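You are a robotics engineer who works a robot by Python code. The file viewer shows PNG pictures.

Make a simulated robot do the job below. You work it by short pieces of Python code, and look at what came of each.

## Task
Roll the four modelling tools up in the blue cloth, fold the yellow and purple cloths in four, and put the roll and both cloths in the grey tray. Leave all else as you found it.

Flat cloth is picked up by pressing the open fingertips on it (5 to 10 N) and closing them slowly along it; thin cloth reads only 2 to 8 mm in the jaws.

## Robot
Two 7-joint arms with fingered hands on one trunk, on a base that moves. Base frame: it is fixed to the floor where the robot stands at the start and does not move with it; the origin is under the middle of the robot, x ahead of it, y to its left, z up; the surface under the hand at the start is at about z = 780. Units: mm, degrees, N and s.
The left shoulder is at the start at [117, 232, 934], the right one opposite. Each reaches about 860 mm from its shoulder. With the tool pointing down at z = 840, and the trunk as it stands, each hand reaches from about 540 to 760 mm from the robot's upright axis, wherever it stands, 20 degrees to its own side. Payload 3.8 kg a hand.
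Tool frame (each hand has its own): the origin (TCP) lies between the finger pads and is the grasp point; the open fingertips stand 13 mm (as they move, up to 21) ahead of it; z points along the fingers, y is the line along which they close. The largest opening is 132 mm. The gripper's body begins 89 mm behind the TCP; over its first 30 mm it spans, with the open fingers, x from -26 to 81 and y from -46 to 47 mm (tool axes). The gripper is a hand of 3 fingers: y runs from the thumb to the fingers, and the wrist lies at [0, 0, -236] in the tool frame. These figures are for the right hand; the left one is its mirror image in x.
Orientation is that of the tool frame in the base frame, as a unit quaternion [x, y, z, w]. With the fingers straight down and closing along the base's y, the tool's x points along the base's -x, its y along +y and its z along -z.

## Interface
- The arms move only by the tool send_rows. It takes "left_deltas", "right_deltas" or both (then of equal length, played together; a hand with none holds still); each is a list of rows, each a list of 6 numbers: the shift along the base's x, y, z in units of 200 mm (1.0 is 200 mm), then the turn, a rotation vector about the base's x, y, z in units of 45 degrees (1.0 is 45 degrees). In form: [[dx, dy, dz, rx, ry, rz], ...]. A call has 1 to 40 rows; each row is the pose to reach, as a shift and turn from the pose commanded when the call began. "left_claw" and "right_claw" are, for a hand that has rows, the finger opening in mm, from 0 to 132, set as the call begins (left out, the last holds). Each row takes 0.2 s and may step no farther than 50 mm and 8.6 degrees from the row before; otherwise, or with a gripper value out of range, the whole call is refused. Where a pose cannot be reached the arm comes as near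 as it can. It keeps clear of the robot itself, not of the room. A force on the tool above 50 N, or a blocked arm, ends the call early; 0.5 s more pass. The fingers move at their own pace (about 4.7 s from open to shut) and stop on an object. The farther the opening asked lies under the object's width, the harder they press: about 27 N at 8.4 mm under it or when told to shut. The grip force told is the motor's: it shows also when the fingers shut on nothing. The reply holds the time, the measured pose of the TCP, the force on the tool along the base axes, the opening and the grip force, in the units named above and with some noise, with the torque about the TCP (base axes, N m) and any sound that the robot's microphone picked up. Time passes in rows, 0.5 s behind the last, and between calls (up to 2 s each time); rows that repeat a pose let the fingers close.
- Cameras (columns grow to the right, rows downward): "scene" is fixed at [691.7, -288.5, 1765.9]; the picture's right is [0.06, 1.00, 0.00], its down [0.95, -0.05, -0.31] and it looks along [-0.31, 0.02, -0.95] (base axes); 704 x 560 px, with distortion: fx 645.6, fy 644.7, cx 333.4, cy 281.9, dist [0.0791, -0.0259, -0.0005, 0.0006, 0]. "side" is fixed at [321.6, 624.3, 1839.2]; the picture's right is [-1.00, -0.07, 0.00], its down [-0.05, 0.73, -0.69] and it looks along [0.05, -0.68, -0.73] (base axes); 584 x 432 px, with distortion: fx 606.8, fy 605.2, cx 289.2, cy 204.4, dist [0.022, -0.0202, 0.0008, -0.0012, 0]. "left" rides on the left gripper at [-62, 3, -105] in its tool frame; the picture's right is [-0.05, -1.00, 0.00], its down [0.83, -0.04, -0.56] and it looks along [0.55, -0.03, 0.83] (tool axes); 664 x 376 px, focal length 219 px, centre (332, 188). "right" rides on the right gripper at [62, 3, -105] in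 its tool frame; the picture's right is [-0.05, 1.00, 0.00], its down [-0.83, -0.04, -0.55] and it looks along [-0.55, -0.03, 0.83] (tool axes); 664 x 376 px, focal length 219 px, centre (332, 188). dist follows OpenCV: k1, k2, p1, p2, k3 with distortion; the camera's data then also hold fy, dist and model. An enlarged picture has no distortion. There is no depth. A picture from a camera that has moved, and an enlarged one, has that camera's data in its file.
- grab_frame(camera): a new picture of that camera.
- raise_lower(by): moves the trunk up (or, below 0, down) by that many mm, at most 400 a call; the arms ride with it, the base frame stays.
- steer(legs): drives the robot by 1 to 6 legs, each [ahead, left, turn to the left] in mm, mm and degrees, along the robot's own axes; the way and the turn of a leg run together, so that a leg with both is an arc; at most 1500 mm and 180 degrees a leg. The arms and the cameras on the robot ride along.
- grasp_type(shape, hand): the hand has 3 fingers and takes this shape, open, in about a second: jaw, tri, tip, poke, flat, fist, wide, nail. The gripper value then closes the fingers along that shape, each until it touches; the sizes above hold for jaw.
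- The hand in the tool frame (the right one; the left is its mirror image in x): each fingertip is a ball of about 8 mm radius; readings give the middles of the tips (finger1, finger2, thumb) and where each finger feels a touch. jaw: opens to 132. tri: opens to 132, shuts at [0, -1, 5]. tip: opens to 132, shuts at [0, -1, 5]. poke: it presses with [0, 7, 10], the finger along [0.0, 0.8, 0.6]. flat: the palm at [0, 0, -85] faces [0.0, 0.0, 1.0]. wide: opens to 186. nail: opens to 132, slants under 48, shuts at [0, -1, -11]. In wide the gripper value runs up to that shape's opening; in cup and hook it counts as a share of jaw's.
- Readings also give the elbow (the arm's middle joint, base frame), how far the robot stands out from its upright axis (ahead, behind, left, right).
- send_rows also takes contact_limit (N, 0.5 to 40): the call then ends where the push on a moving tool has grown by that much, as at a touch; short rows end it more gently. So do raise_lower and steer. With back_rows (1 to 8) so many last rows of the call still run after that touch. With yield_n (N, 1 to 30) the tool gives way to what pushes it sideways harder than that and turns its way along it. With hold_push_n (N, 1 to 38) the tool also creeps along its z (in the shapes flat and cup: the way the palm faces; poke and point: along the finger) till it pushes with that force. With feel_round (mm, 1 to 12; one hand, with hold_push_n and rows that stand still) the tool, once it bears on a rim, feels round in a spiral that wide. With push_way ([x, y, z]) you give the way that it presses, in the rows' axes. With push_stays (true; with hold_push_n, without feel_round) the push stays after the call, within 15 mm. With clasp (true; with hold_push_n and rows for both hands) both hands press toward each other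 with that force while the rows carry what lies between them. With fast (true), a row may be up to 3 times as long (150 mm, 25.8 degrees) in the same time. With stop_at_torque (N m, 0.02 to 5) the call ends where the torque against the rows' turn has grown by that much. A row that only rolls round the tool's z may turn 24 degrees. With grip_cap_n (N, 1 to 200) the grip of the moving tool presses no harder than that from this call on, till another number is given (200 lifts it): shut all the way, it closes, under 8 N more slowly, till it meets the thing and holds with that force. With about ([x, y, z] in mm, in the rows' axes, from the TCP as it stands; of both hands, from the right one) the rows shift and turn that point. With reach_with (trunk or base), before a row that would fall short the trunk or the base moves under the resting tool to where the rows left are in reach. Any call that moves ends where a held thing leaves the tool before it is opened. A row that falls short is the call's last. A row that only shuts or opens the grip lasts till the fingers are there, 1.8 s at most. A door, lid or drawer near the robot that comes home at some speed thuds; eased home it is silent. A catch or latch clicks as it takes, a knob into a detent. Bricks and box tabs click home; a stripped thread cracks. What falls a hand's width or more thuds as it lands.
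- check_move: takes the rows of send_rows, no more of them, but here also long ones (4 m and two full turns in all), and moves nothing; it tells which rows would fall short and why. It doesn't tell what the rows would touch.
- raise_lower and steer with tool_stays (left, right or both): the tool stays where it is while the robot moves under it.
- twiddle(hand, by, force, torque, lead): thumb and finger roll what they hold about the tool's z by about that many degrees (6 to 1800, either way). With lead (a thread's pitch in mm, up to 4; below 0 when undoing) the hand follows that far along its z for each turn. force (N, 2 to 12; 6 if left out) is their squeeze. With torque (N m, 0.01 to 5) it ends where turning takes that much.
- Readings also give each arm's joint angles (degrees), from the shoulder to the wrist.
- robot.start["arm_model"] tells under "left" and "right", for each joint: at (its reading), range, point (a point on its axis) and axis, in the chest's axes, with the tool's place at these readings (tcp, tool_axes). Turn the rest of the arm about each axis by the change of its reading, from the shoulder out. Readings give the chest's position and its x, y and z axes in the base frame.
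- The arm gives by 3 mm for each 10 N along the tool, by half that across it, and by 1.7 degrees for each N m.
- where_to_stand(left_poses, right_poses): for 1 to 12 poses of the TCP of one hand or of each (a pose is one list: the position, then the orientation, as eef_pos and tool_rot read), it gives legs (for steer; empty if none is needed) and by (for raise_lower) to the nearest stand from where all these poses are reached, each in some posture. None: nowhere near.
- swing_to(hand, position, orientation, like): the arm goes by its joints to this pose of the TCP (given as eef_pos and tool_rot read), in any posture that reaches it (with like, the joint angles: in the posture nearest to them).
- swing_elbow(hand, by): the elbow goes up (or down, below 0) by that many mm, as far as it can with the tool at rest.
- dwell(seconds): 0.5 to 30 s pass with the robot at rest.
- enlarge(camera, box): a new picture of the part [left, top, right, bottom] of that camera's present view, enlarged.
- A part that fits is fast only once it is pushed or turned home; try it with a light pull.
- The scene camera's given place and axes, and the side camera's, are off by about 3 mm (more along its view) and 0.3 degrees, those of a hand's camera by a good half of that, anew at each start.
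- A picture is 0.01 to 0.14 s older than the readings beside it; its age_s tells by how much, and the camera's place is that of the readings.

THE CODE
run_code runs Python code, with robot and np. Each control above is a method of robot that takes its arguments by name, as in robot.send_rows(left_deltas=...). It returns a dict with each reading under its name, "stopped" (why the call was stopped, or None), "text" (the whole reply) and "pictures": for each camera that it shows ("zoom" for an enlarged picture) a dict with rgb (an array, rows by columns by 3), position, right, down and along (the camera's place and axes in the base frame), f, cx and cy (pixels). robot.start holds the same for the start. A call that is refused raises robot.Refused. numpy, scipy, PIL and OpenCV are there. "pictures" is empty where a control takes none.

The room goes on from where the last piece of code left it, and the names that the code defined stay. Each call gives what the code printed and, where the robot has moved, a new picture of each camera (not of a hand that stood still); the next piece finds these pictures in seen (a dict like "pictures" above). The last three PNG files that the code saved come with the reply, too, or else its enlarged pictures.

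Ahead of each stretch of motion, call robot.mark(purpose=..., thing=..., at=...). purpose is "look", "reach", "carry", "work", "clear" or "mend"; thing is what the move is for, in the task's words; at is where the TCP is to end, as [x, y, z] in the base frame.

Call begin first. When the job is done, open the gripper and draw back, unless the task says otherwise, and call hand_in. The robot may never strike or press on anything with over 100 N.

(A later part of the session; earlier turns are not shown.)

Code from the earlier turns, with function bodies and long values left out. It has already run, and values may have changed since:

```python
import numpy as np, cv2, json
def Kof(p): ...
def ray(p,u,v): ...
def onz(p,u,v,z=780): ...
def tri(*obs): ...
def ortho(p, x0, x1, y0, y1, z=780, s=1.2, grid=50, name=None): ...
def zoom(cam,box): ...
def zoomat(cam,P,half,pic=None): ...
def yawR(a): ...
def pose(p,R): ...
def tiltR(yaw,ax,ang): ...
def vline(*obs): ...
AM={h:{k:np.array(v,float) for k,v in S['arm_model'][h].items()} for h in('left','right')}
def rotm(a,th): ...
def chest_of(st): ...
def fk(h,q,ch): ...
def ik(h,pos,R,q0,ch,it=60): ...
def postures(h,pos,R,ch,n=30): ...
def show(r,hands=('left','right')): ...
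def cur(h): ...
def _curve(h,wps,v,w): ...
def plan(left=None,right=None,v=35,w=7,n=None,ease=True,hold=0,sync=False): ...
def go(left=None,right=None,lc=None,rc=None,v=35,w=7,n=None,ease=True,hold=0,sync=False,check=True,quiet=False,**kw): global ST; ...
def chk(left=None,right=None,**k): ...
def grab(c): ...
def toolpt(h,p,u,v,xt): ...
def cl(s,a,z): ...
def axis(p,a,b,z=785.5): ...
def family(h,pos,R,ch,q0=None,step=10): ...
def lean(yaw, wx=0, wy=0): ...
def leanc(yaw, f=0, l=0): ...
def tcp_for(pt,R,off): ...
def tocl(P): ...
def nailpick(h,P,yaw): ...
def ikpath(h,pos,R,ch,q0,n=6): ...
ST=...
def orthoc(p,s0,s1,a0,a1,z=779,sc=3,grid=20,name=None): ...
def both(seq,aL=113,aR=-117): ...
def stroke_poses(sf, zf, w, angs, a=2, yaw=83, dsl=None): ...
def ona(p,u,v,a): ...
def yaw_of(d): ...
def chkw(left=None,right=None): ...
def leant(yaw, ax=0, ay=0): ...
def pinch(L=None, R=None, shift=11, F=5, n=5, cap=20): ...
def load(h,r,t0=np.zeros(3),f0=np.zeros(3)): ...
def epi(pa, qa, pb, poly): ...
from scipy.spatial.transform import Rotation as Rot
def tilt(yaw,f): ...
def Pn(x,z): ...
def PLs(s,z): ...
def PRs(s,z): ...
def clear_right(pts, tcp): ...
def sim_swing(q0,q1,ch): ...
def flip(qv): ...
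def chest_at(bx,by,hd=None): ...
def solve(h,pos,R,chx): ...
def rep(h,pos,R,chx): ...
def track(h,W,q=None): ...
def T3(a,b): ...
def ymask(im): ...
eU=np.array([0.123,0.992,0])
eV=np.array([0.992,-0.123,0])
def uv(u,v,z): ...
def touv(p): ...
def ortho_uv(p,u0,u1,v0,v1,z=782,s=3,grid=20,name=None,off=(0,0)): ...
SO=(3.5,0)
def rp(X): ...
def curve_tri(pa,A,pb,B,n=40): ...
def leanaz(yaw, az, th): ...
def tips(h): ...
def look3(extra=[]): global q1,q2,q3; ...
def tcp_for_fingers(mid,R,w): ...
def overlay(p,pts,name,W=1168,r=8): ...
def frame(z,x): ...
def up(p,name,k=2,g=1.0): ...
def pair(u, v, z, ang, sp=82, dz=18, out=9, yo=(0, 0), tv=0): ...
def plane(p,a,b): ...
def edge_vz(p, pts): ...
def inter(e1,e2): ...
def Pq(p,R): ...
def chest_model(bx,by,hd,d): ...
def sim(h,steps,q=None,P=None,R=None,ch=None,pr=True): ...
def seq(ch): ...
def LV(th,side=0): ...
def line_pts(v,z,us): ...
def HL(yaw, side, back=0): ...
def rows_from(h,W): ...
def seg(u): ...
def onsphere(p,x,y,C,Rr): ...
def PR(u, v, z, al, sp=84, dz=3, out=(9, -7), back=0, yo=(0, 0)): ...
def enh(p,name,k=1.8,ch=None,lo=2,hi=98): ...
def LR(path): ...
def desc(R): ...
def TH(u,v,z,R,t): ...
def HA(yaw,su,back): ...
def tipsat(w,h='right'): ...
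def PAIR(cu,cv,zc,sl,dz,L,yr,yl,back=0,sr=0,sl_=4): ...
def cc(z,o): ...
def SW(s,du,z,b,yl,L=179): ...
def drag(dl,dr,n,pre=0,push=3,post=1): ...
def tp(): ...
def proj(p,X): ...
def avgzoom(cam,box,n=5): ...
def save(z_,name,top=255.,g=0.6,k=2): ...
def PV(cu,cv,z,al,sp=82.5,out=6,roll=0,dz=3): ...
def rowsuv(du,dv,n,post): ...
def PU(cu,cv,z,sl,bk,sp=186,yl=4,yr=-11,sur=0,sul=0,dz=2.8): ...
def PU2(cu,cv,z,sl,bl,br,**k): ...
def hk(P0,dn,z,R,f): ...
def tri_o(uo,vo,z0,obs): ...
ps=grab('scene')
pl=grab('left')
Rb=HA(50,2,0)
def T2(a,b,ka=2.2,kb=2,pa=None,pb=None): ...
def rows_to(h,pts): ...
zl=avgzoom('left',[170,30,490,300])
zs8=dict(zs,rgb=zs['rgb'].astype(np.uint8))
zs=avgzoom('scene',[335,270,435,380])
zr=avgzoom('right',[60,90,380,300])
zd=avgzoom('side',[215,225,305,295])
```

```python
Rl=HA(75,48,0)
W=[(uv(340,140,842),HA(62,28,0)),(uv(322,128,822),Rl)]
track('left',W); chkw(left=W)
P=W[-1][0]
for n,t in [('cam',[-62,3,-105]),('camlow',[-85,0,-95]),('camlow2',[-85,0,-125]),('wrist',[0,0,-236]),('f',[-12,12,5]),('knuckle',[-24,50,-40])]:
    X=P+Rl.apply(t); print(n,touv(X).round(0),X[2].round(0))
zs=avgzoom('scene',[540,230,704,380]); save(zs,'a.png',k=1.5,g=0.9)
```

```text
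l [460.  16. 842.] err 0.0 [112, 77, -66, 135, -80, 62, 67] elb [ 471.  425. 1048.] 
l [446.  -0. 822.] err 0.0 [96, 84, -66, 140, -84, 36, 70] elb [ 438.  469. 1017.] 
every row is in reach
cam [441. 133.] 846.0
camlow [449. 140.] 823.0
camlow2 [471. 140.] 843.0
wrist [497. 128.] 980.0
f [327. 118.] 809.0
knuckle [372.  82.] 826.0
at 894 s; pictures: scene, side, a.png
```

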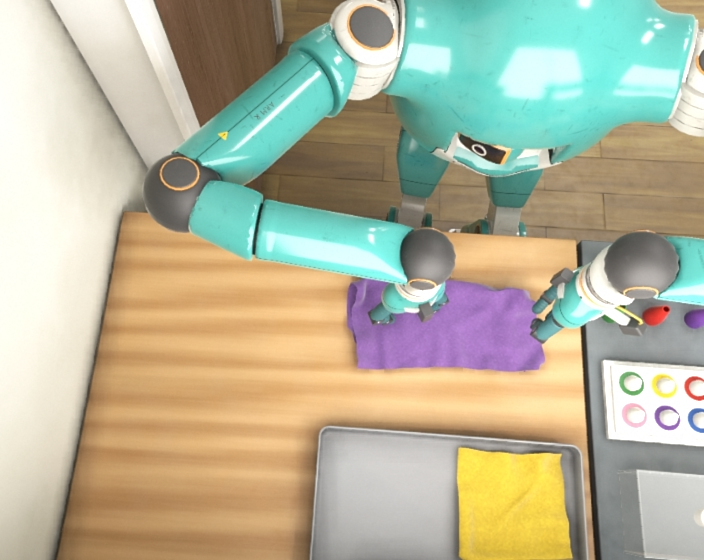

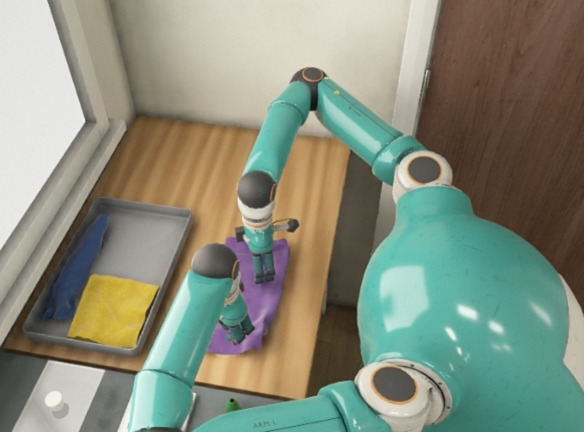

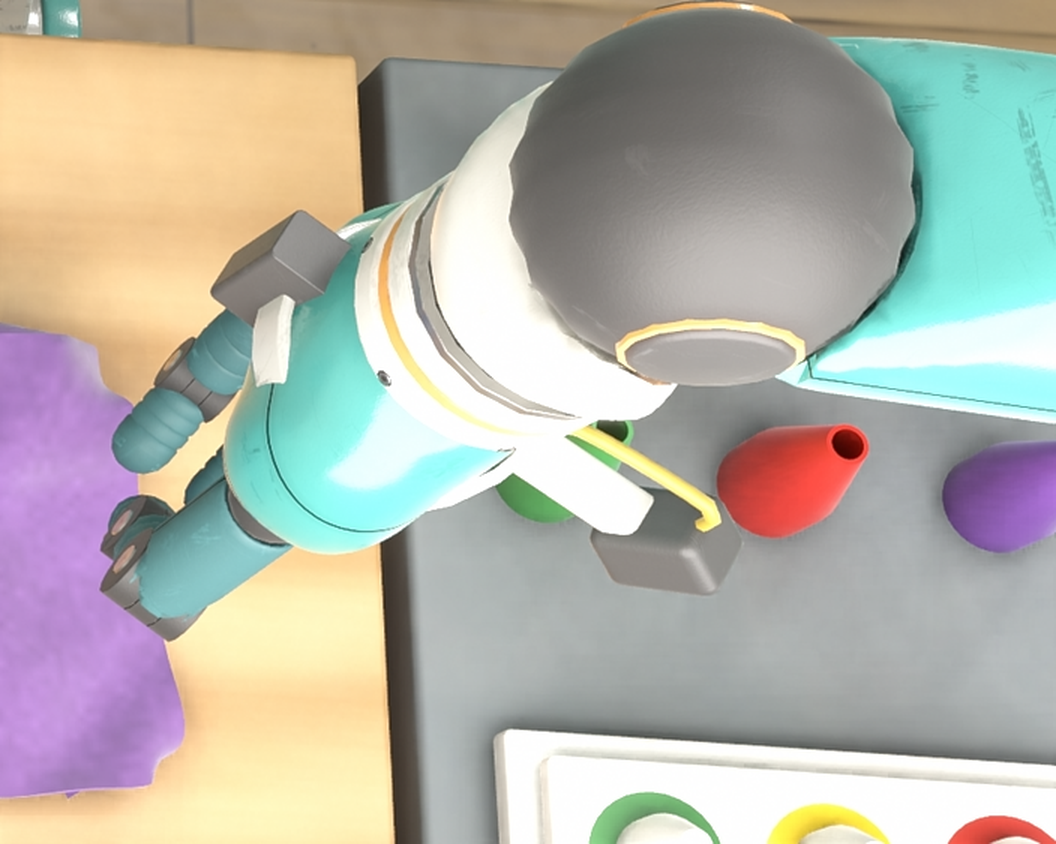

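```python
X,e=tri((zs,618/1.5,432/1.5),(pl,20,270.5)); print(touv(X),X[2],e)
X,e=tri((zs,545/1.5,478/1.5),(pl,70,230)); print(touv(X),X[2],e)
```

```text
[483.4673 111.1859] 817.5 [0.1, 0.1]
[476.1241 114.5138] 784.5 [1.3, 1.3]
at 894 s; pictures: none, as the robot has not moved
```

```python
Rl=HA(70,57,-10)
W=[(uv(328,146,846),HA(60,30,-4)),(uv(305,134,828),Rl)]
track('left',W); ok=chkw(left=W)
for P,R in W:
  for n,t in [('cam',[-62,3,-105]),('camlow',[-85,0,-95]),('camlow2',[-85,0,-125]),('wrist',[0,0,-236]),('f',[-12,12,5]),('knuckle',[-24,50,-40])]:
    X=P+R.apply(t); print(n,touv(X).round(0),X[2].round(0),end=' | ')
  print()
if ok:
    robot.mark(purpose='look',thing='purple cloth',at=[float(x) for x in W[-1][0]])
    r=go(left=W,v=20,w=7,contact_limit=None) if False else go(left=W,v=20,w=7)
    zl=avgzoom('left',[100,0,560,260]); save(zl,'a.png',k=2.2,g=0.7)
```

```text
l [464.   3. 846.] err 0.0 [111, 75, -66, 130, -75, 61, 61] elb [ 478.  417. 1041.] 
l [449. -18. 828.] err 0.0 [88, 80, -61, 131, -60, 35, 42] elb [443. 464. 984.] 
every row is in reach
cam [430. 173.] 906.0 | camlow [442. 184.] 887.0 | camlow2 [457. 186.] 913.0 | wrist [446. 162.] 1050.0 | f [339. 139.] 834.0 | knuckle [384. 111.] 862.0 | 
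cam [425. 155.] 831.0 | camlow [428. 160.] 807.0 | camlow2 [453. 164.] 823.0 | wrist [501. 168.] 954.0 | f [309. 123.] 815.0 | knuckle [360.  94.] 827.0 | 
t 896.5 stopped None
left pos [450.5, -17.9, 827.6] z [-0.25 -0.81 -0.53] y [-0.95  0.32 -0.05] w 5.0 gf 0.0 F [-0.6, -0.1, -0.5] elb [442.9, 463.0, 983.8] q [88, 80, -61, 130, -60, 35, 42]
  >> ["left joints allow a turn about the tool's z of: [220.0, -220.0]", 'stops so far: 2']
at 896 s; pictures: scene, left, side, a.png
```

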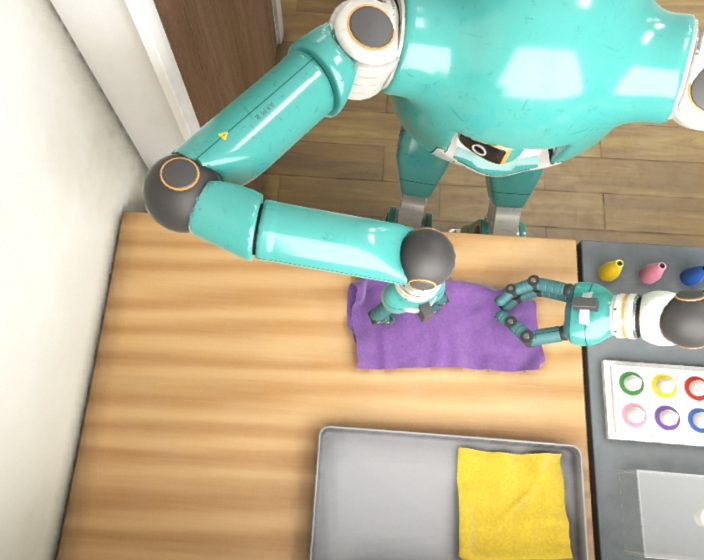

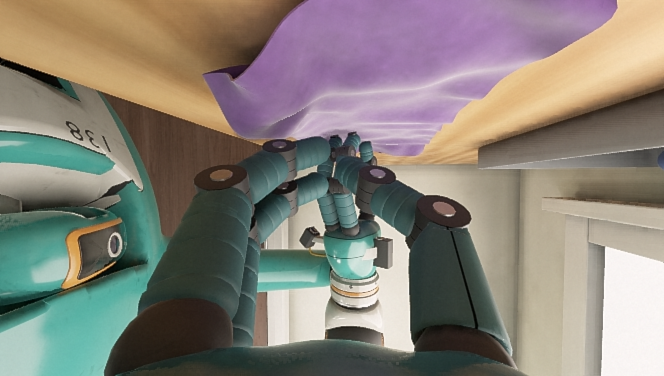

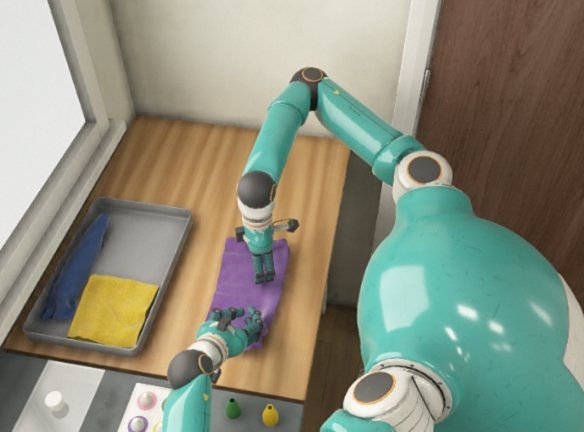

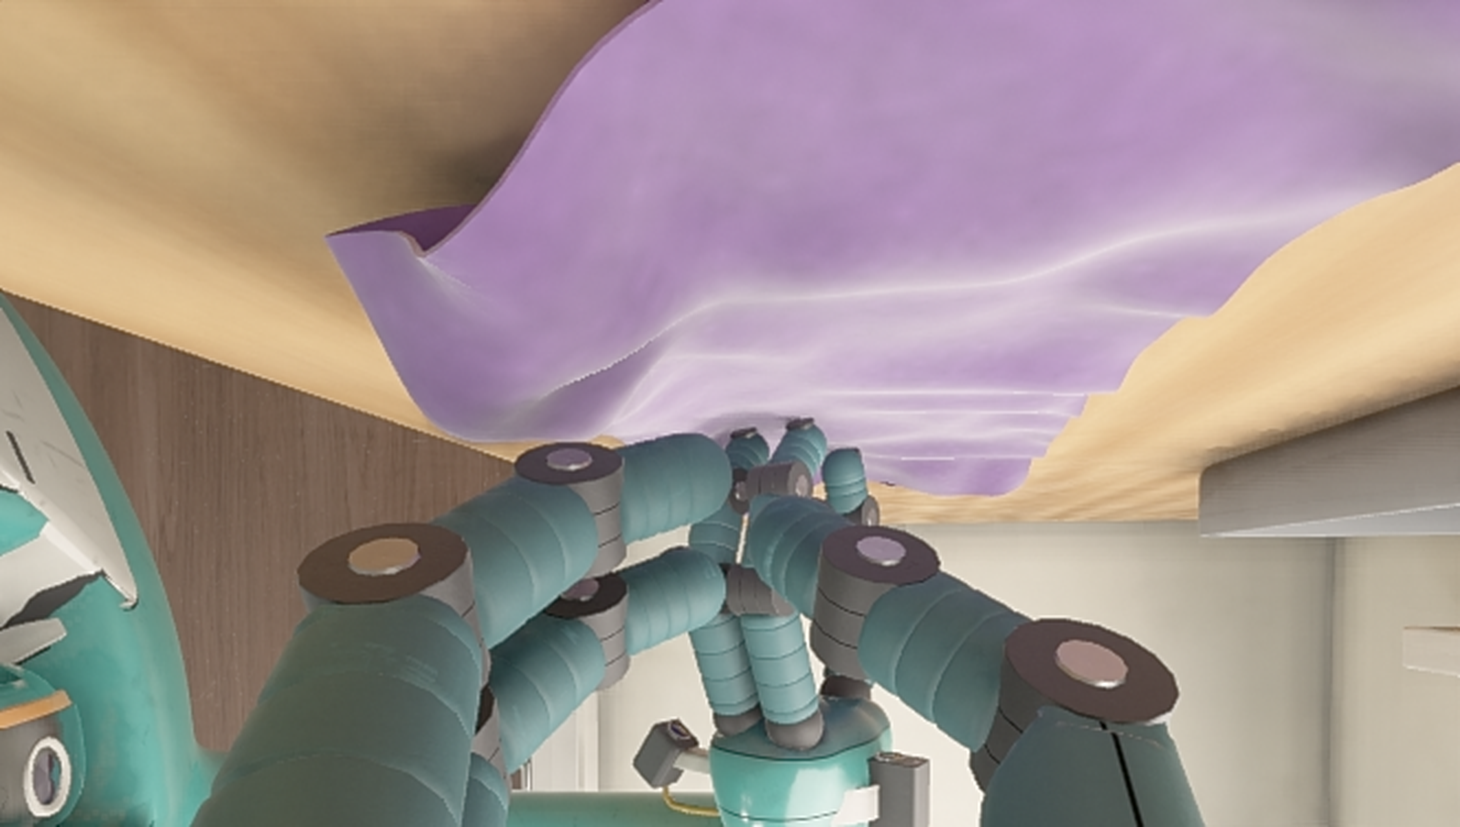

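```python
def saverot(z_,name,**k):
    save(dict(z_,rgb=z_['rgb'][::-1,::-1]),name,**k)
zl=avgzoom('left',[190,0,340,130]); saverot(zl,'a.png',k=2.2,g=0.55)
pl2=avgzoom('left',[0,0,664,376]); saverot(pl2,'b.png',k=2.2,g=0.7)
zs=avgzoom('scene',[470,270,570,380]); save(zs,'c.png',k=1.8,g=0.9)
```

```text
at 896 s; pictures: a.png, b.png, c.png
```

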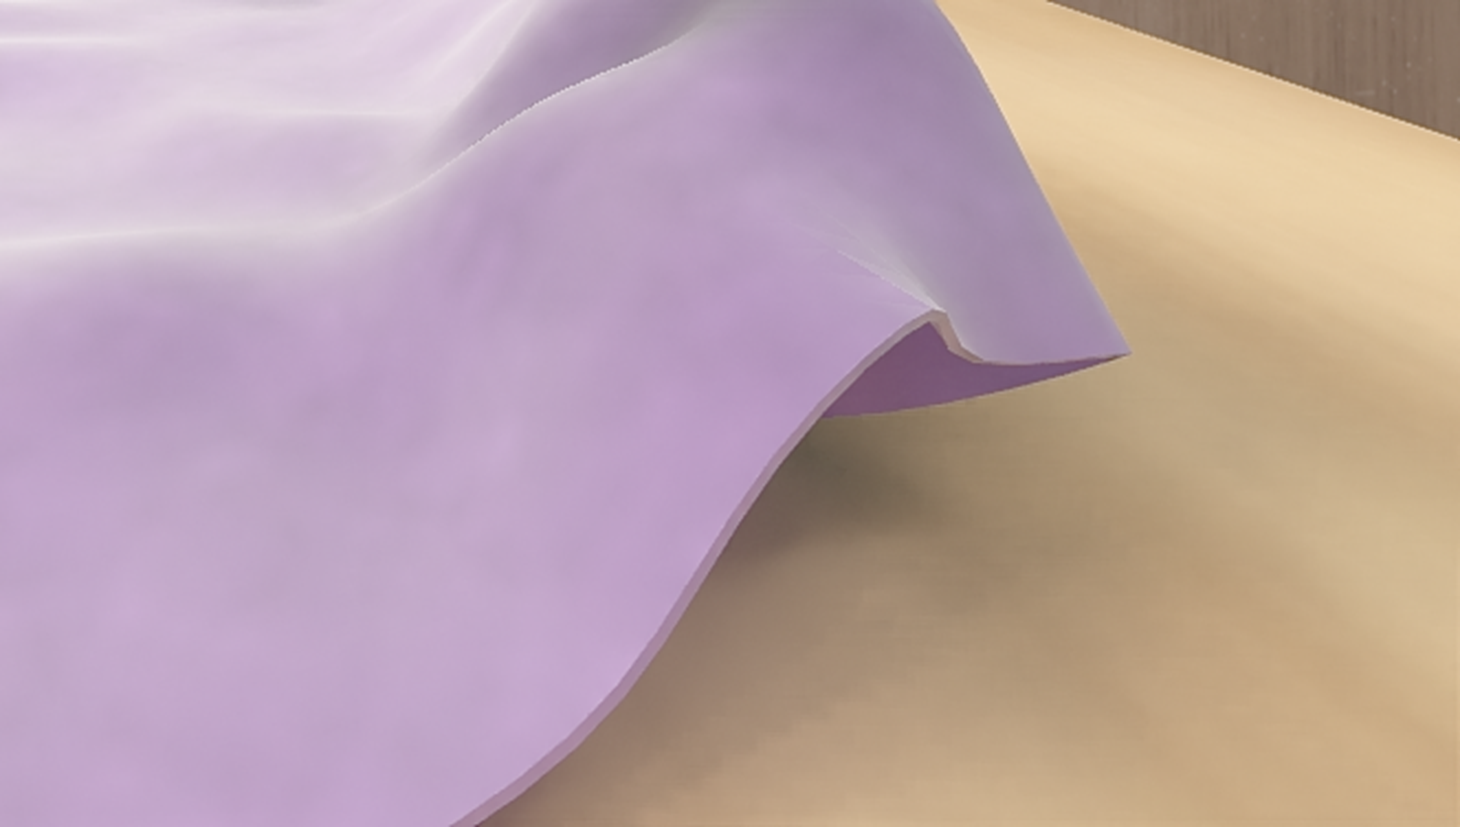

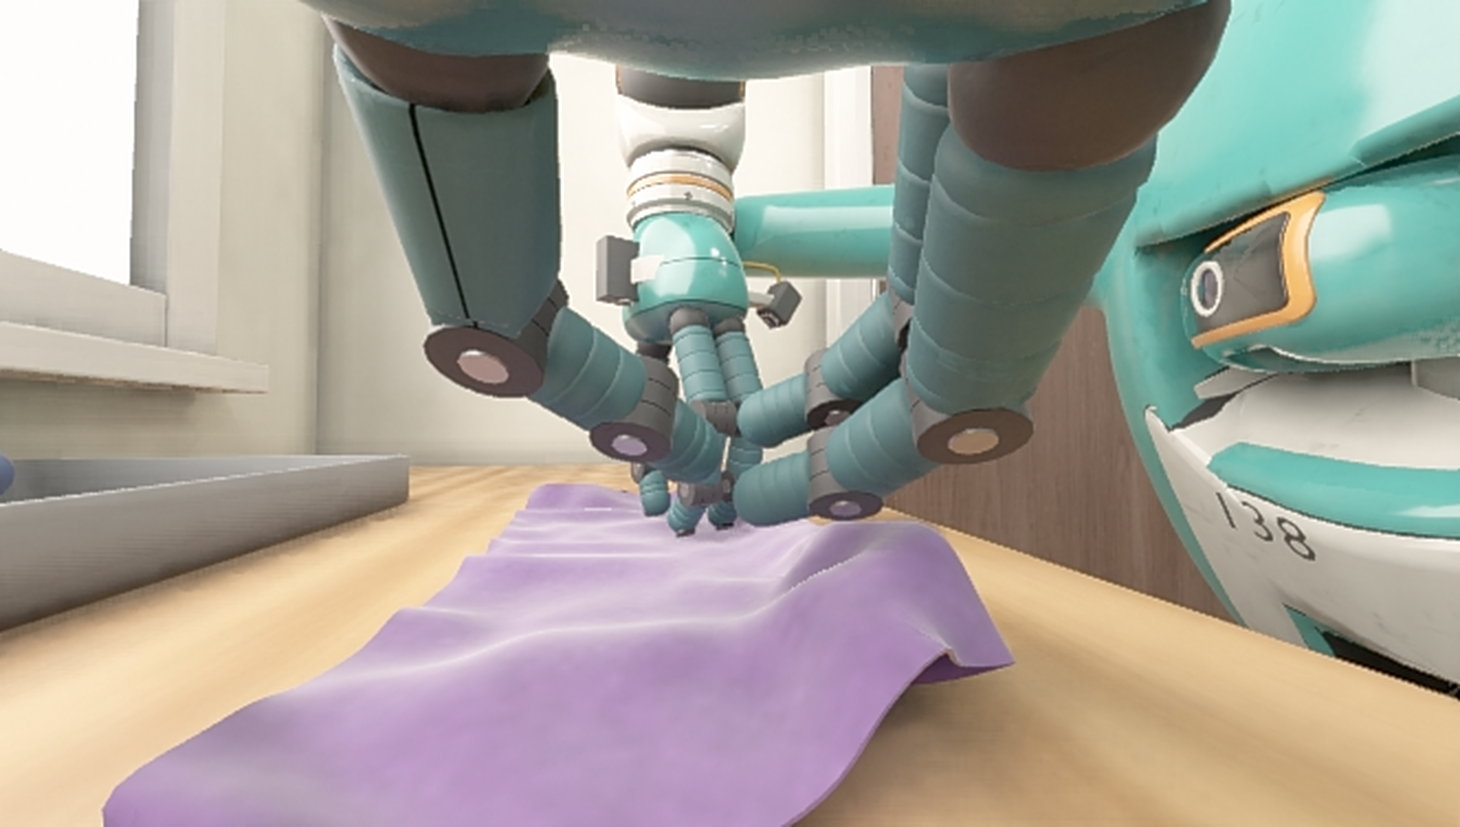

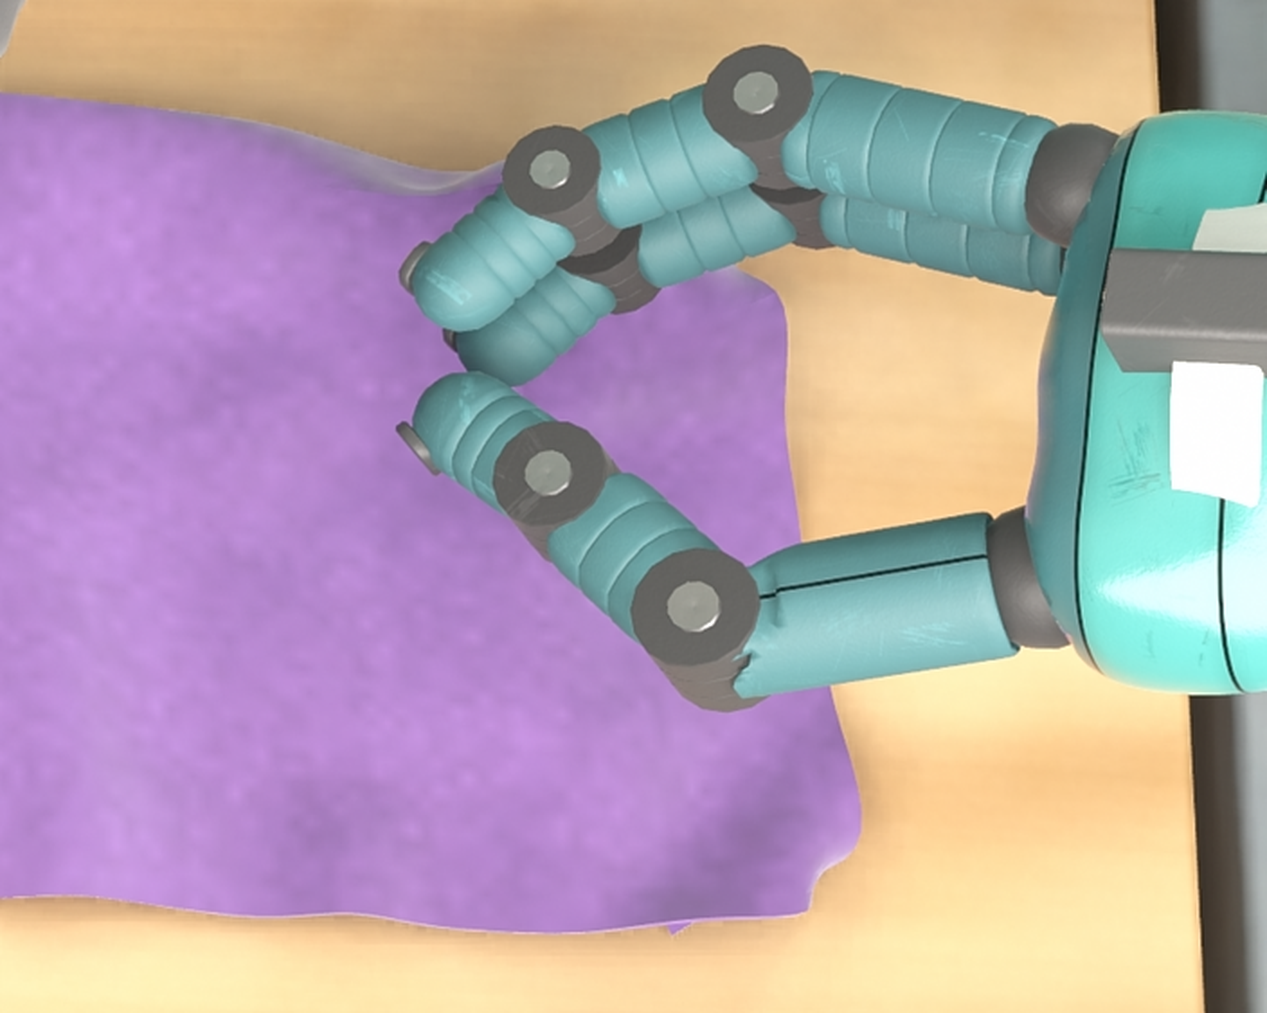

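```python
def unrot(z_,x,y,k): 
    H_,W_=z_['rgb'].shape[:2]; return (W_-1-x/k,H_-1-y/k)
# scene ortho points (z=783 plane) of the left edge, from the last ortho picture
edge_o=[(355,88),(355.5,96),(358,102),(363,104),(365,108),(365.5,120),(366,135),(368,150),(371,168),(375,185),(376,196),(374,201),(368,206),(366,212)]
lc=[(1130,352),(1050,360),(975,358),(935,312),(880,350),(820,415),(740,520),(660,630),(580,735),(450,825)]
C=[unrot(zl,x,y,2.2) for x,y in lc]
from scipy.interpolate import interp1d
Cc=interp1d(np.arange(len(C)),np.array(C),axis=0)(np.linspace(0,len(C)-1,300))
CS_=np.array(ps['position'])+np.r_[SO,0]
for (u_,v_) in edge_o[:9]:
    best=None
    for z_ in np.arange(776,825,0.5):
        X0=uv(u_,v_,783); X=CS_+(X0-CS_)*(z_-CS_[2])/(783-CS_[2])
        d=np.linalg.norm(Cc-proj(zl,X),axis=1); 
        if best is None or d.min()<best[0]: best=(d.min(),z_,touv(X),d.argmin()/299*(len(C)-1))
    print((u_,v_),'err %.1f z %.1f'%best[:2],best[2].round(1),'idx %.1f'%best[3])
for n,p in [('tip',(1130,352)),('peak',(935,312)),('T',(820,417)),('dark',(790,460))]:
    for z_ in (781,790,800): print(n,z_,touv(onz(zl,*unrot(zl,*p,2.2),z_)).round(0),end=' | ')
    print()
```

```text
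(355, 88) err 22.1 z 793.5 [351.6  91.4] idx 0.0
(355.5, 96) err 1.9 z 792.5 [352.4  99. ] idx 0.8
(358, 102) err 2.3 z 794.0 [354.5 105.4] idx 1.9
(363, 104) err 0.3 z 796.5 [358.6 108.1] idx 1.8
(365, 108) err 2.0 z 799.0 [359.9 112.8] idx 3.3
(365.5, 120) err 0.3 z 793.0 [362.2 122.9] idx 5.8
(366, 135) err 1.0 z 784.5 [365.2 135.3] idx 8.5
(368, 150) err 126.6 z 784.0 [367.4 150.1] idx 9.0
(371, 168) err 363.7 z 787.0 [369.5 168.9] idx 9.0
tip 781 [331.  77.] | tip 790 [347.  91.] | tip 800 [366. 106.] | 
peak 781 [323.  87.] | peak 790 [341.  99.] | peak 800 [360. 112.] | 
T 781 [335. 104.] | T 790 [351. 113.] | T 800 [368. 123.] | 
dark 781 [340. 109.] | dark 790 [355. 117.] | dark 800 [371. 126.] |
at 896 s; pictures: none, as the robot has not moved
```

```python
def nullscan(h,pos,R,q0=None,N=14,step=6):
    chx=chest_of(ST); q=np.array(ST[h+'_joint angles'],float) if q0 is None else np.array(q0,float)
    lo,hi=AM[h]['range'].T; Rt=R.as_matrix()
    def solve(q):
        for _ in range(80):
            p,Rc,pts,axs=fk(h,q,chx); e=np.r_[(np.array(pos)-p)/200,Rot.from_matrix(Rt@Rc.T).as_rotvec()]
            J=np.vstack([np.cross(axs,p-pts).T/200,axs.T])
            if np.linalg.norm(e)<1e-4: break
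            dq=np.degrees(J.T@np.linalg.solve(J@J.T+0.001*np.eye(6),e)); q=q+dq*min(1,10/abs(dq).max())
        return q,J,pts,p
    q,J,pts,p=solve(q); out=[]
    for sg in(1,-1):
        qq=q.copy(); JJ=J; last=None
        for k in range(N):
            n=np.linalg.svd(JJ)[2][-1]
            if last is None: n=n*sg*np.sign(n[2])
            elif n@last<0: n=-n
            last=n; qq,JJ,pt,p=solve(qq+n*step)
            out.append((sg*(k+1),qq.copy(),pt))
    out.append((0,q,pts)); out.sort(key=lambda x:x[0])
    for k,qq,pt in out[::2]:
        print(k,qq.round().astype(int).tolist(),'elb',touv(pt[3]).round(0),pt[3][2].round(0),'OK' if ((qq>lo+1)&(qq<hi-1)).all() else 'lim',('clr %d'%clear_right(pt,p)) if h=='right' else '')
Lp,Rp=PV(226,148,795,4,sp=89,out=3.5)
print(touv(Rp[0])); nullscan('right',*Rp)
print(); nullscan('right',Rp[0]+np.array([0,0,160]),Rp[1])
```

```text
[222.71595998 103.52478778]
-14 [168, 44, -128, 132, -69, 41, 176] elb [16. 56.] 1247.0 lim clr 228
-12 [163, 48, -122, 133, -73, 47, 179] elb [-6. 69.] 1226.0 lim clr 218
-10 [157, 51, -116, 133, -77, 54, 181] elb [-25.  82.] 1202.0 lim clr 211
-8 [150, 53, -109, 133, -79, 60, 183] elb [-41.  92.] 1176.0 lim clr 204
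-6 [144, 55, -101, 133, -82, 66, 184] elb [-53. 101.] 1149.0 lim clr 200
-4 [137, 56, -94, 133, -84, 72, 185] elb [-63. 109.] 1121.0 lim clr 197
-2 [130, 56, -86, 133, -85, 78, 186] elb [-70. 115.] 1091.0 lim clr 195
0 [124, 55, -79, 133, -87, 84, 186] elb [-74. 120.] 1061.0 lim clr 194
2 [117, 53, -71, 133, -89, 91, 186] elb [-75. 123.] 1029.0 lim clr 194
4 [110, 51, -64, 133, -91, 97, 186] elb [-73. 125.] 997.0 lim clr 195
6 [104, 48, -57, 133, -93, 104, 186] elb [-67. 125.] 963.0 lim clr 197
8 [99, 44, -51, 132, -95, 111, 185] elb [-57. 122.] 930.0 lim clr 201
10 [93, 39, -45, 132, -98, 118, 184] elb [-43. 117.] 896.0 lim clr 206
12 [89, 34, -39, 132, -101, 125, 183] elb [-25. 110.] 865.0 lim clr 213
14 [85, 29, -34, 132, -105, 133, 181] elb [ -3. 100.] 836.0 lim clr 221

-14 [185, 55, -122, 123, -42, 64, 155] elb [-34. -27.] 1296.0 lim clr 166
-12 [180, 58, -115, 123, -46, 68, 159] elb [-47.  -9.] 1279.0 lim clr 164
-10 [174, 60, -108, 123, -50, 72, 163] elb [-58.   9.] 1261.0 lim clr 165
-8 [167, 61, -100, 123, -53, 76, 167] elb [-67.  26.] 1241.0 OK clr 167
-6 [161, 62, -92, 123, -56, 81, 170] elb [-72.  43.] 1220.0 OK clr 171
-4 [154, 61, -84, 123, -58, 85, 173] elb [-76.  59.] 1199.0 lim clr 175
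-2 [147, 60, -76, 123, -60, 90, 176] elb [-77.  75.] 1176.0 lim clr 180
0 [141, 59, -68, 123, -62, 95, 179] elb [-75.  90.] 1152.0 lim clr 186
2 [135, 56, -60, 123, -65, 100, 181] elb [-69. 104.] 1126.0 lim clr 192
4 [129, 53, -53, 123, -67, 106, 184] elb [-61. 117.] 1099.0 lim clr 200
6 [124, 49, -46, 122, -69, 112, 187] elb [-49. 129.] 1071.0 lim clr 207
8 [119, 44, -39, 122, -71, 119, 189] elb [-32. 139.] 1042.0 lim clr 216
10 [115, 39, -33, 122, -72, 126, 192] elb [-11. 147.] 1014.0 lim clr 224
12 [111, 33, -27, 122, -74, 133, 195] elb [ 14. 151.] 986.0 lim clr 233
14 [108, 26, -22, 122, -76, 140, 198] elb [ 42. 151.] 961.0 lim clr 241
at 896 s; pictures: none, as the robot has not moved
```

```python
Rc=HA(22,18,-16); tA=np.array([-12,11,5.])
W=[(uv(322,122,836),HA(48,34,-14)),TH(341,104,812,Rc,tA),TH(342,103,793,Rc,tA)]
track('left',W+[TH(345,82,787,HA(32,18,-16),tA)])
for t in ([-12,11,5],[12,11,5],[0,-11,4.3],[-12,34,-10],[0,-34,-10]):
    X=W[-1][0]+Rc.apply(t); print(touv(X).round(0),X[2].round(0),end=' | ')
print()
robot.mark(purpose='work',thing='purple cloth',at=[float(x) for x in W[-1][0]])
r=go(left=W,v=16,w=7); tp()
zl=avgzoom('left',[190,60,470,290]); save(zl,'a.png',k=2,g=0.9)
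zd=avgzoom('side',[190,285,300,370]); save(zd,'b.png',k=2,g=0.7)
```

```text
l [440.   0. 836.] err 0.0 [104, 74, -63, 128, -66, 60, 42] elb [ 477.  421. 1018.] 
l [420.   9. 823.] err 0.0 [111, 65, -66, 127, -69, 74, 28] elb [ 504.  371. 1023.] 
l [419.  10. 804.] err 0.0 [109, 65, -67, 127, -72, 73, 28] elb [ 504.  373. 1013.] 
l [401.  15. 797.] err 0.0 [109, 66, -69, 131, -73, 71, 41] elb [ 502.  376. 1014.] 
[342. 103.] 793.0 | [332.  83.] 802.0 | [318. 104.] 801.0 | [366.  95.] 804.0 | [303. 120.] 817.0 | 
t 899.2 stopped None
left pos [417.8, 10.0, 803.9] z [-0.32 -0.26 -0.91] y [-0.4   0.91 -0.13] w 5.0 gf 0.2 F [-0.7, -0.1, -0.6] elb [505.1, 370.9, 1012.0] q [109, 65, -67, 127, -71, 73, 28]
  >> ["left joints allow a turn about the tool's z of: [200.0, -150.0]", 'stops so far: 2']
left [[340.5, 102.2, 793.3], [330.8, 82.9, 802.9], [317.9, 103.9, 800.9]]
right [[178.6, 116.3, 790.9], [188.0, 138.0, 790.3], [137.2, 148.9, 791.2]]
at 899 s; pictures: scene, left, side, a.png, b.png
```

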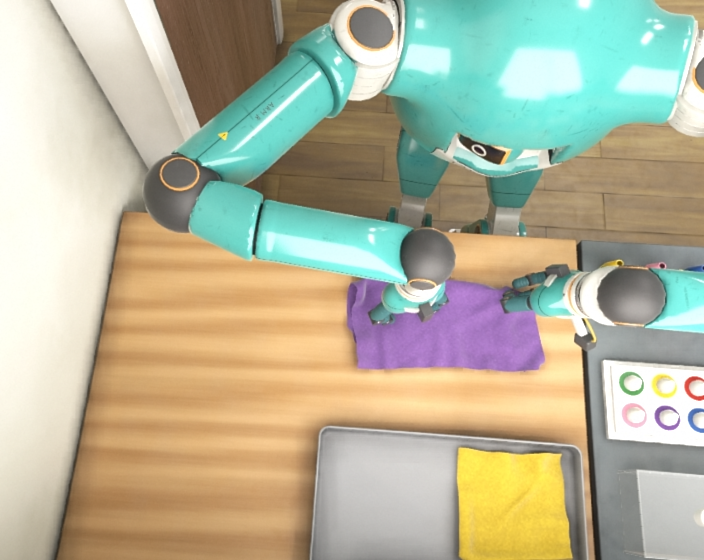

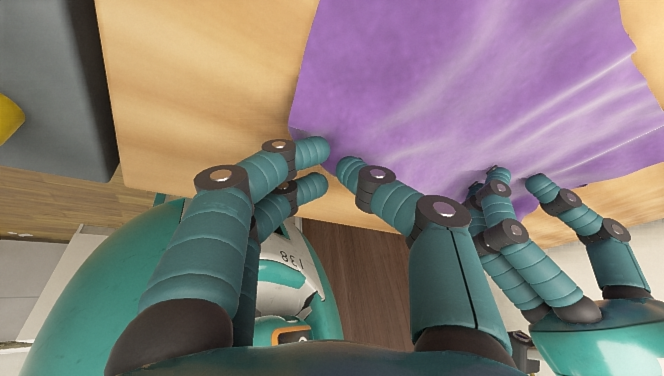

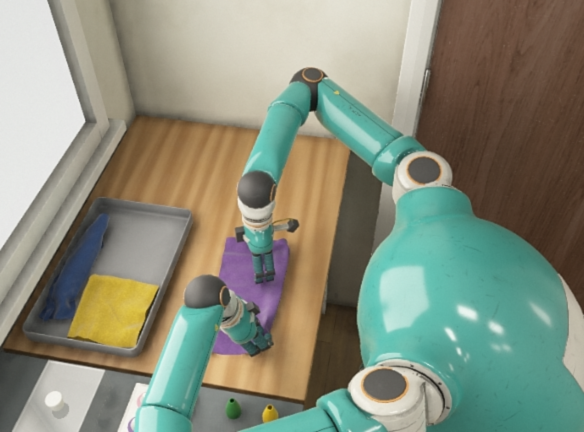

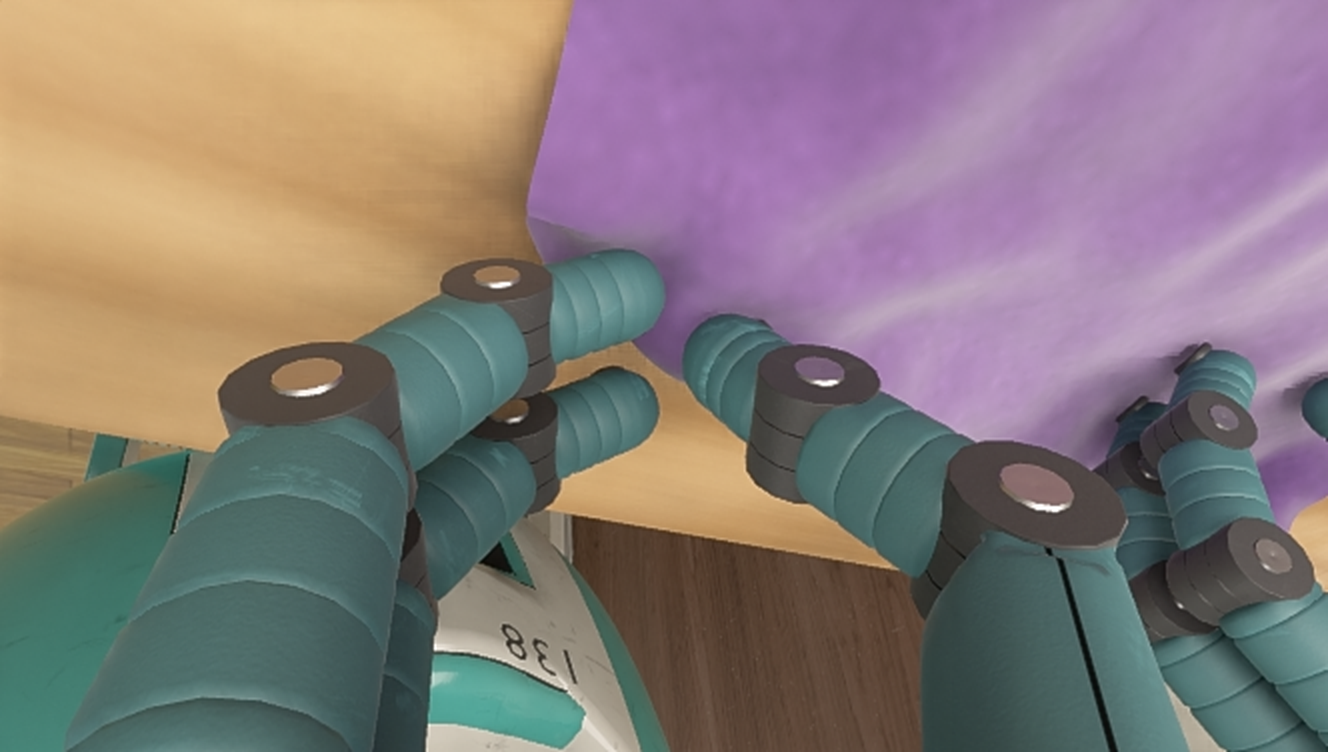

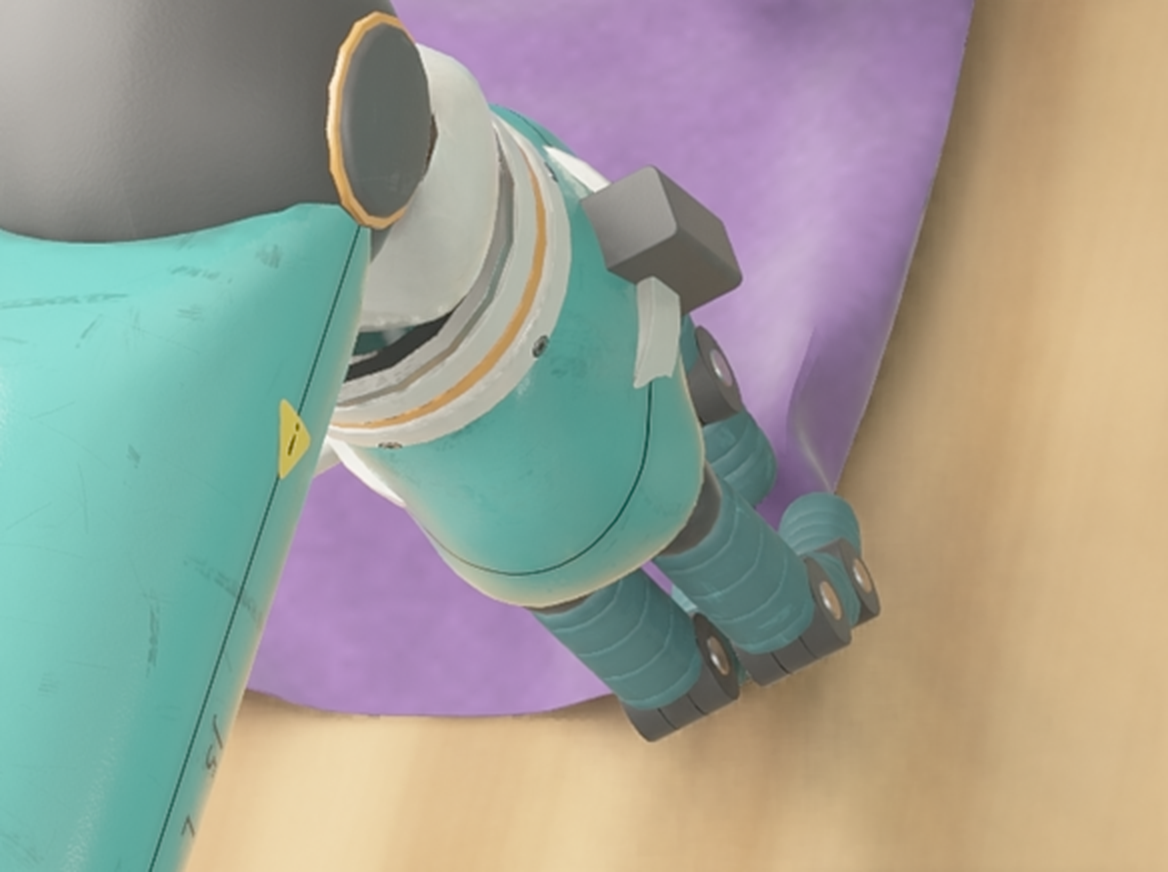

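```python
def dragp(L,R_,push=3.5,pre=0,post=1):
    # L,R_: lists of (du,dv,dyaw) per row
    a={}
    for h,d in(('left',L),('right',R_)):
        if d is None: continue
        rows=[[0.]*6]*pre+[list(map(float,np.r_[(eU[:2]*x[0]+eV[:2]*x[1])/200,0,0,0,x[2]/45])) for x in d]
        a[h+'_deltas']=rows+[rows[-1]]*post
    r=robot.send_rows(**a,hold_push_n=push,push_way=[0,0,-1]); ST.update(r); show(r,[h for h,d in(('left',L),('right',R_)) if d is not None]); return r
def lin(a,b,n): return [np.array(a,float)+(np.array(b,float)-np.array(a,float))*(k+1)/n for k in range(n)]
L=lin((0,0,0),(7,-9,0),4)+lin((7,-9,0),(6,-14,0),7)
Rr=lin((0,0,0),(0,2,0.5),4)+lin((0,2,0.5),(7,24,8),7)
robot.mark(purpose='work',thing='purple cloth',at=[float(x) for x in uv(177,185,795)])
r=dragp(L,Rr,push=3.5,pre=6); tp()
zs=avgzoom('scene',[330,250,570,400]); zs8=dict(zs,rgb=zs['rgb'].astype(np.uint8)); im=ortho_uv(zs8,40,420,40,280,z=783,s=3.6,grid=20,name='a.png',off=SO)
zd=avgzoom('side',[190,225,320,370]); save(zd,'b.png',k=2,g=0.7)
zl=avgzoom('left',[200,0,664,260]); save(zl,'c.png',k=2,g=0.9)
```

```text
t 903.3 stopped None
left pos [404.9, 17.2, 799.4] z [-0.31 -0.27 -0.91] y [-0.4   0.91 -0.13] w 5.0 gf 0.0 F [0.7, -1.3, 3.8] elb [502.0, 378.8, 1010.1] q [108, 66, -67, 130, -72, 72, 30]
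right pos [459.4, -158.5, 795.4] z [ 0.  0. -1.] y [-0.44  0.9   0.  ] w 34.2 gf 0.1 F [-1.6, 0.6, 2.8] elb [355.0, -439.0, 1051.0] q [119, 64, -77, 124, -84, 85, 139]
left [[347.0, 88.0, 787.4], [336.3, 69.3, 798.3], [323.4, 90.3, 796.4]]
right [[181.7, 137.9, 790.7], [194.2, 157.8, 789.6], [145.0, 175.8, 791.2]]
at 903 s; pictures: scene, right, left, side, a.png, b.png, c.png
```

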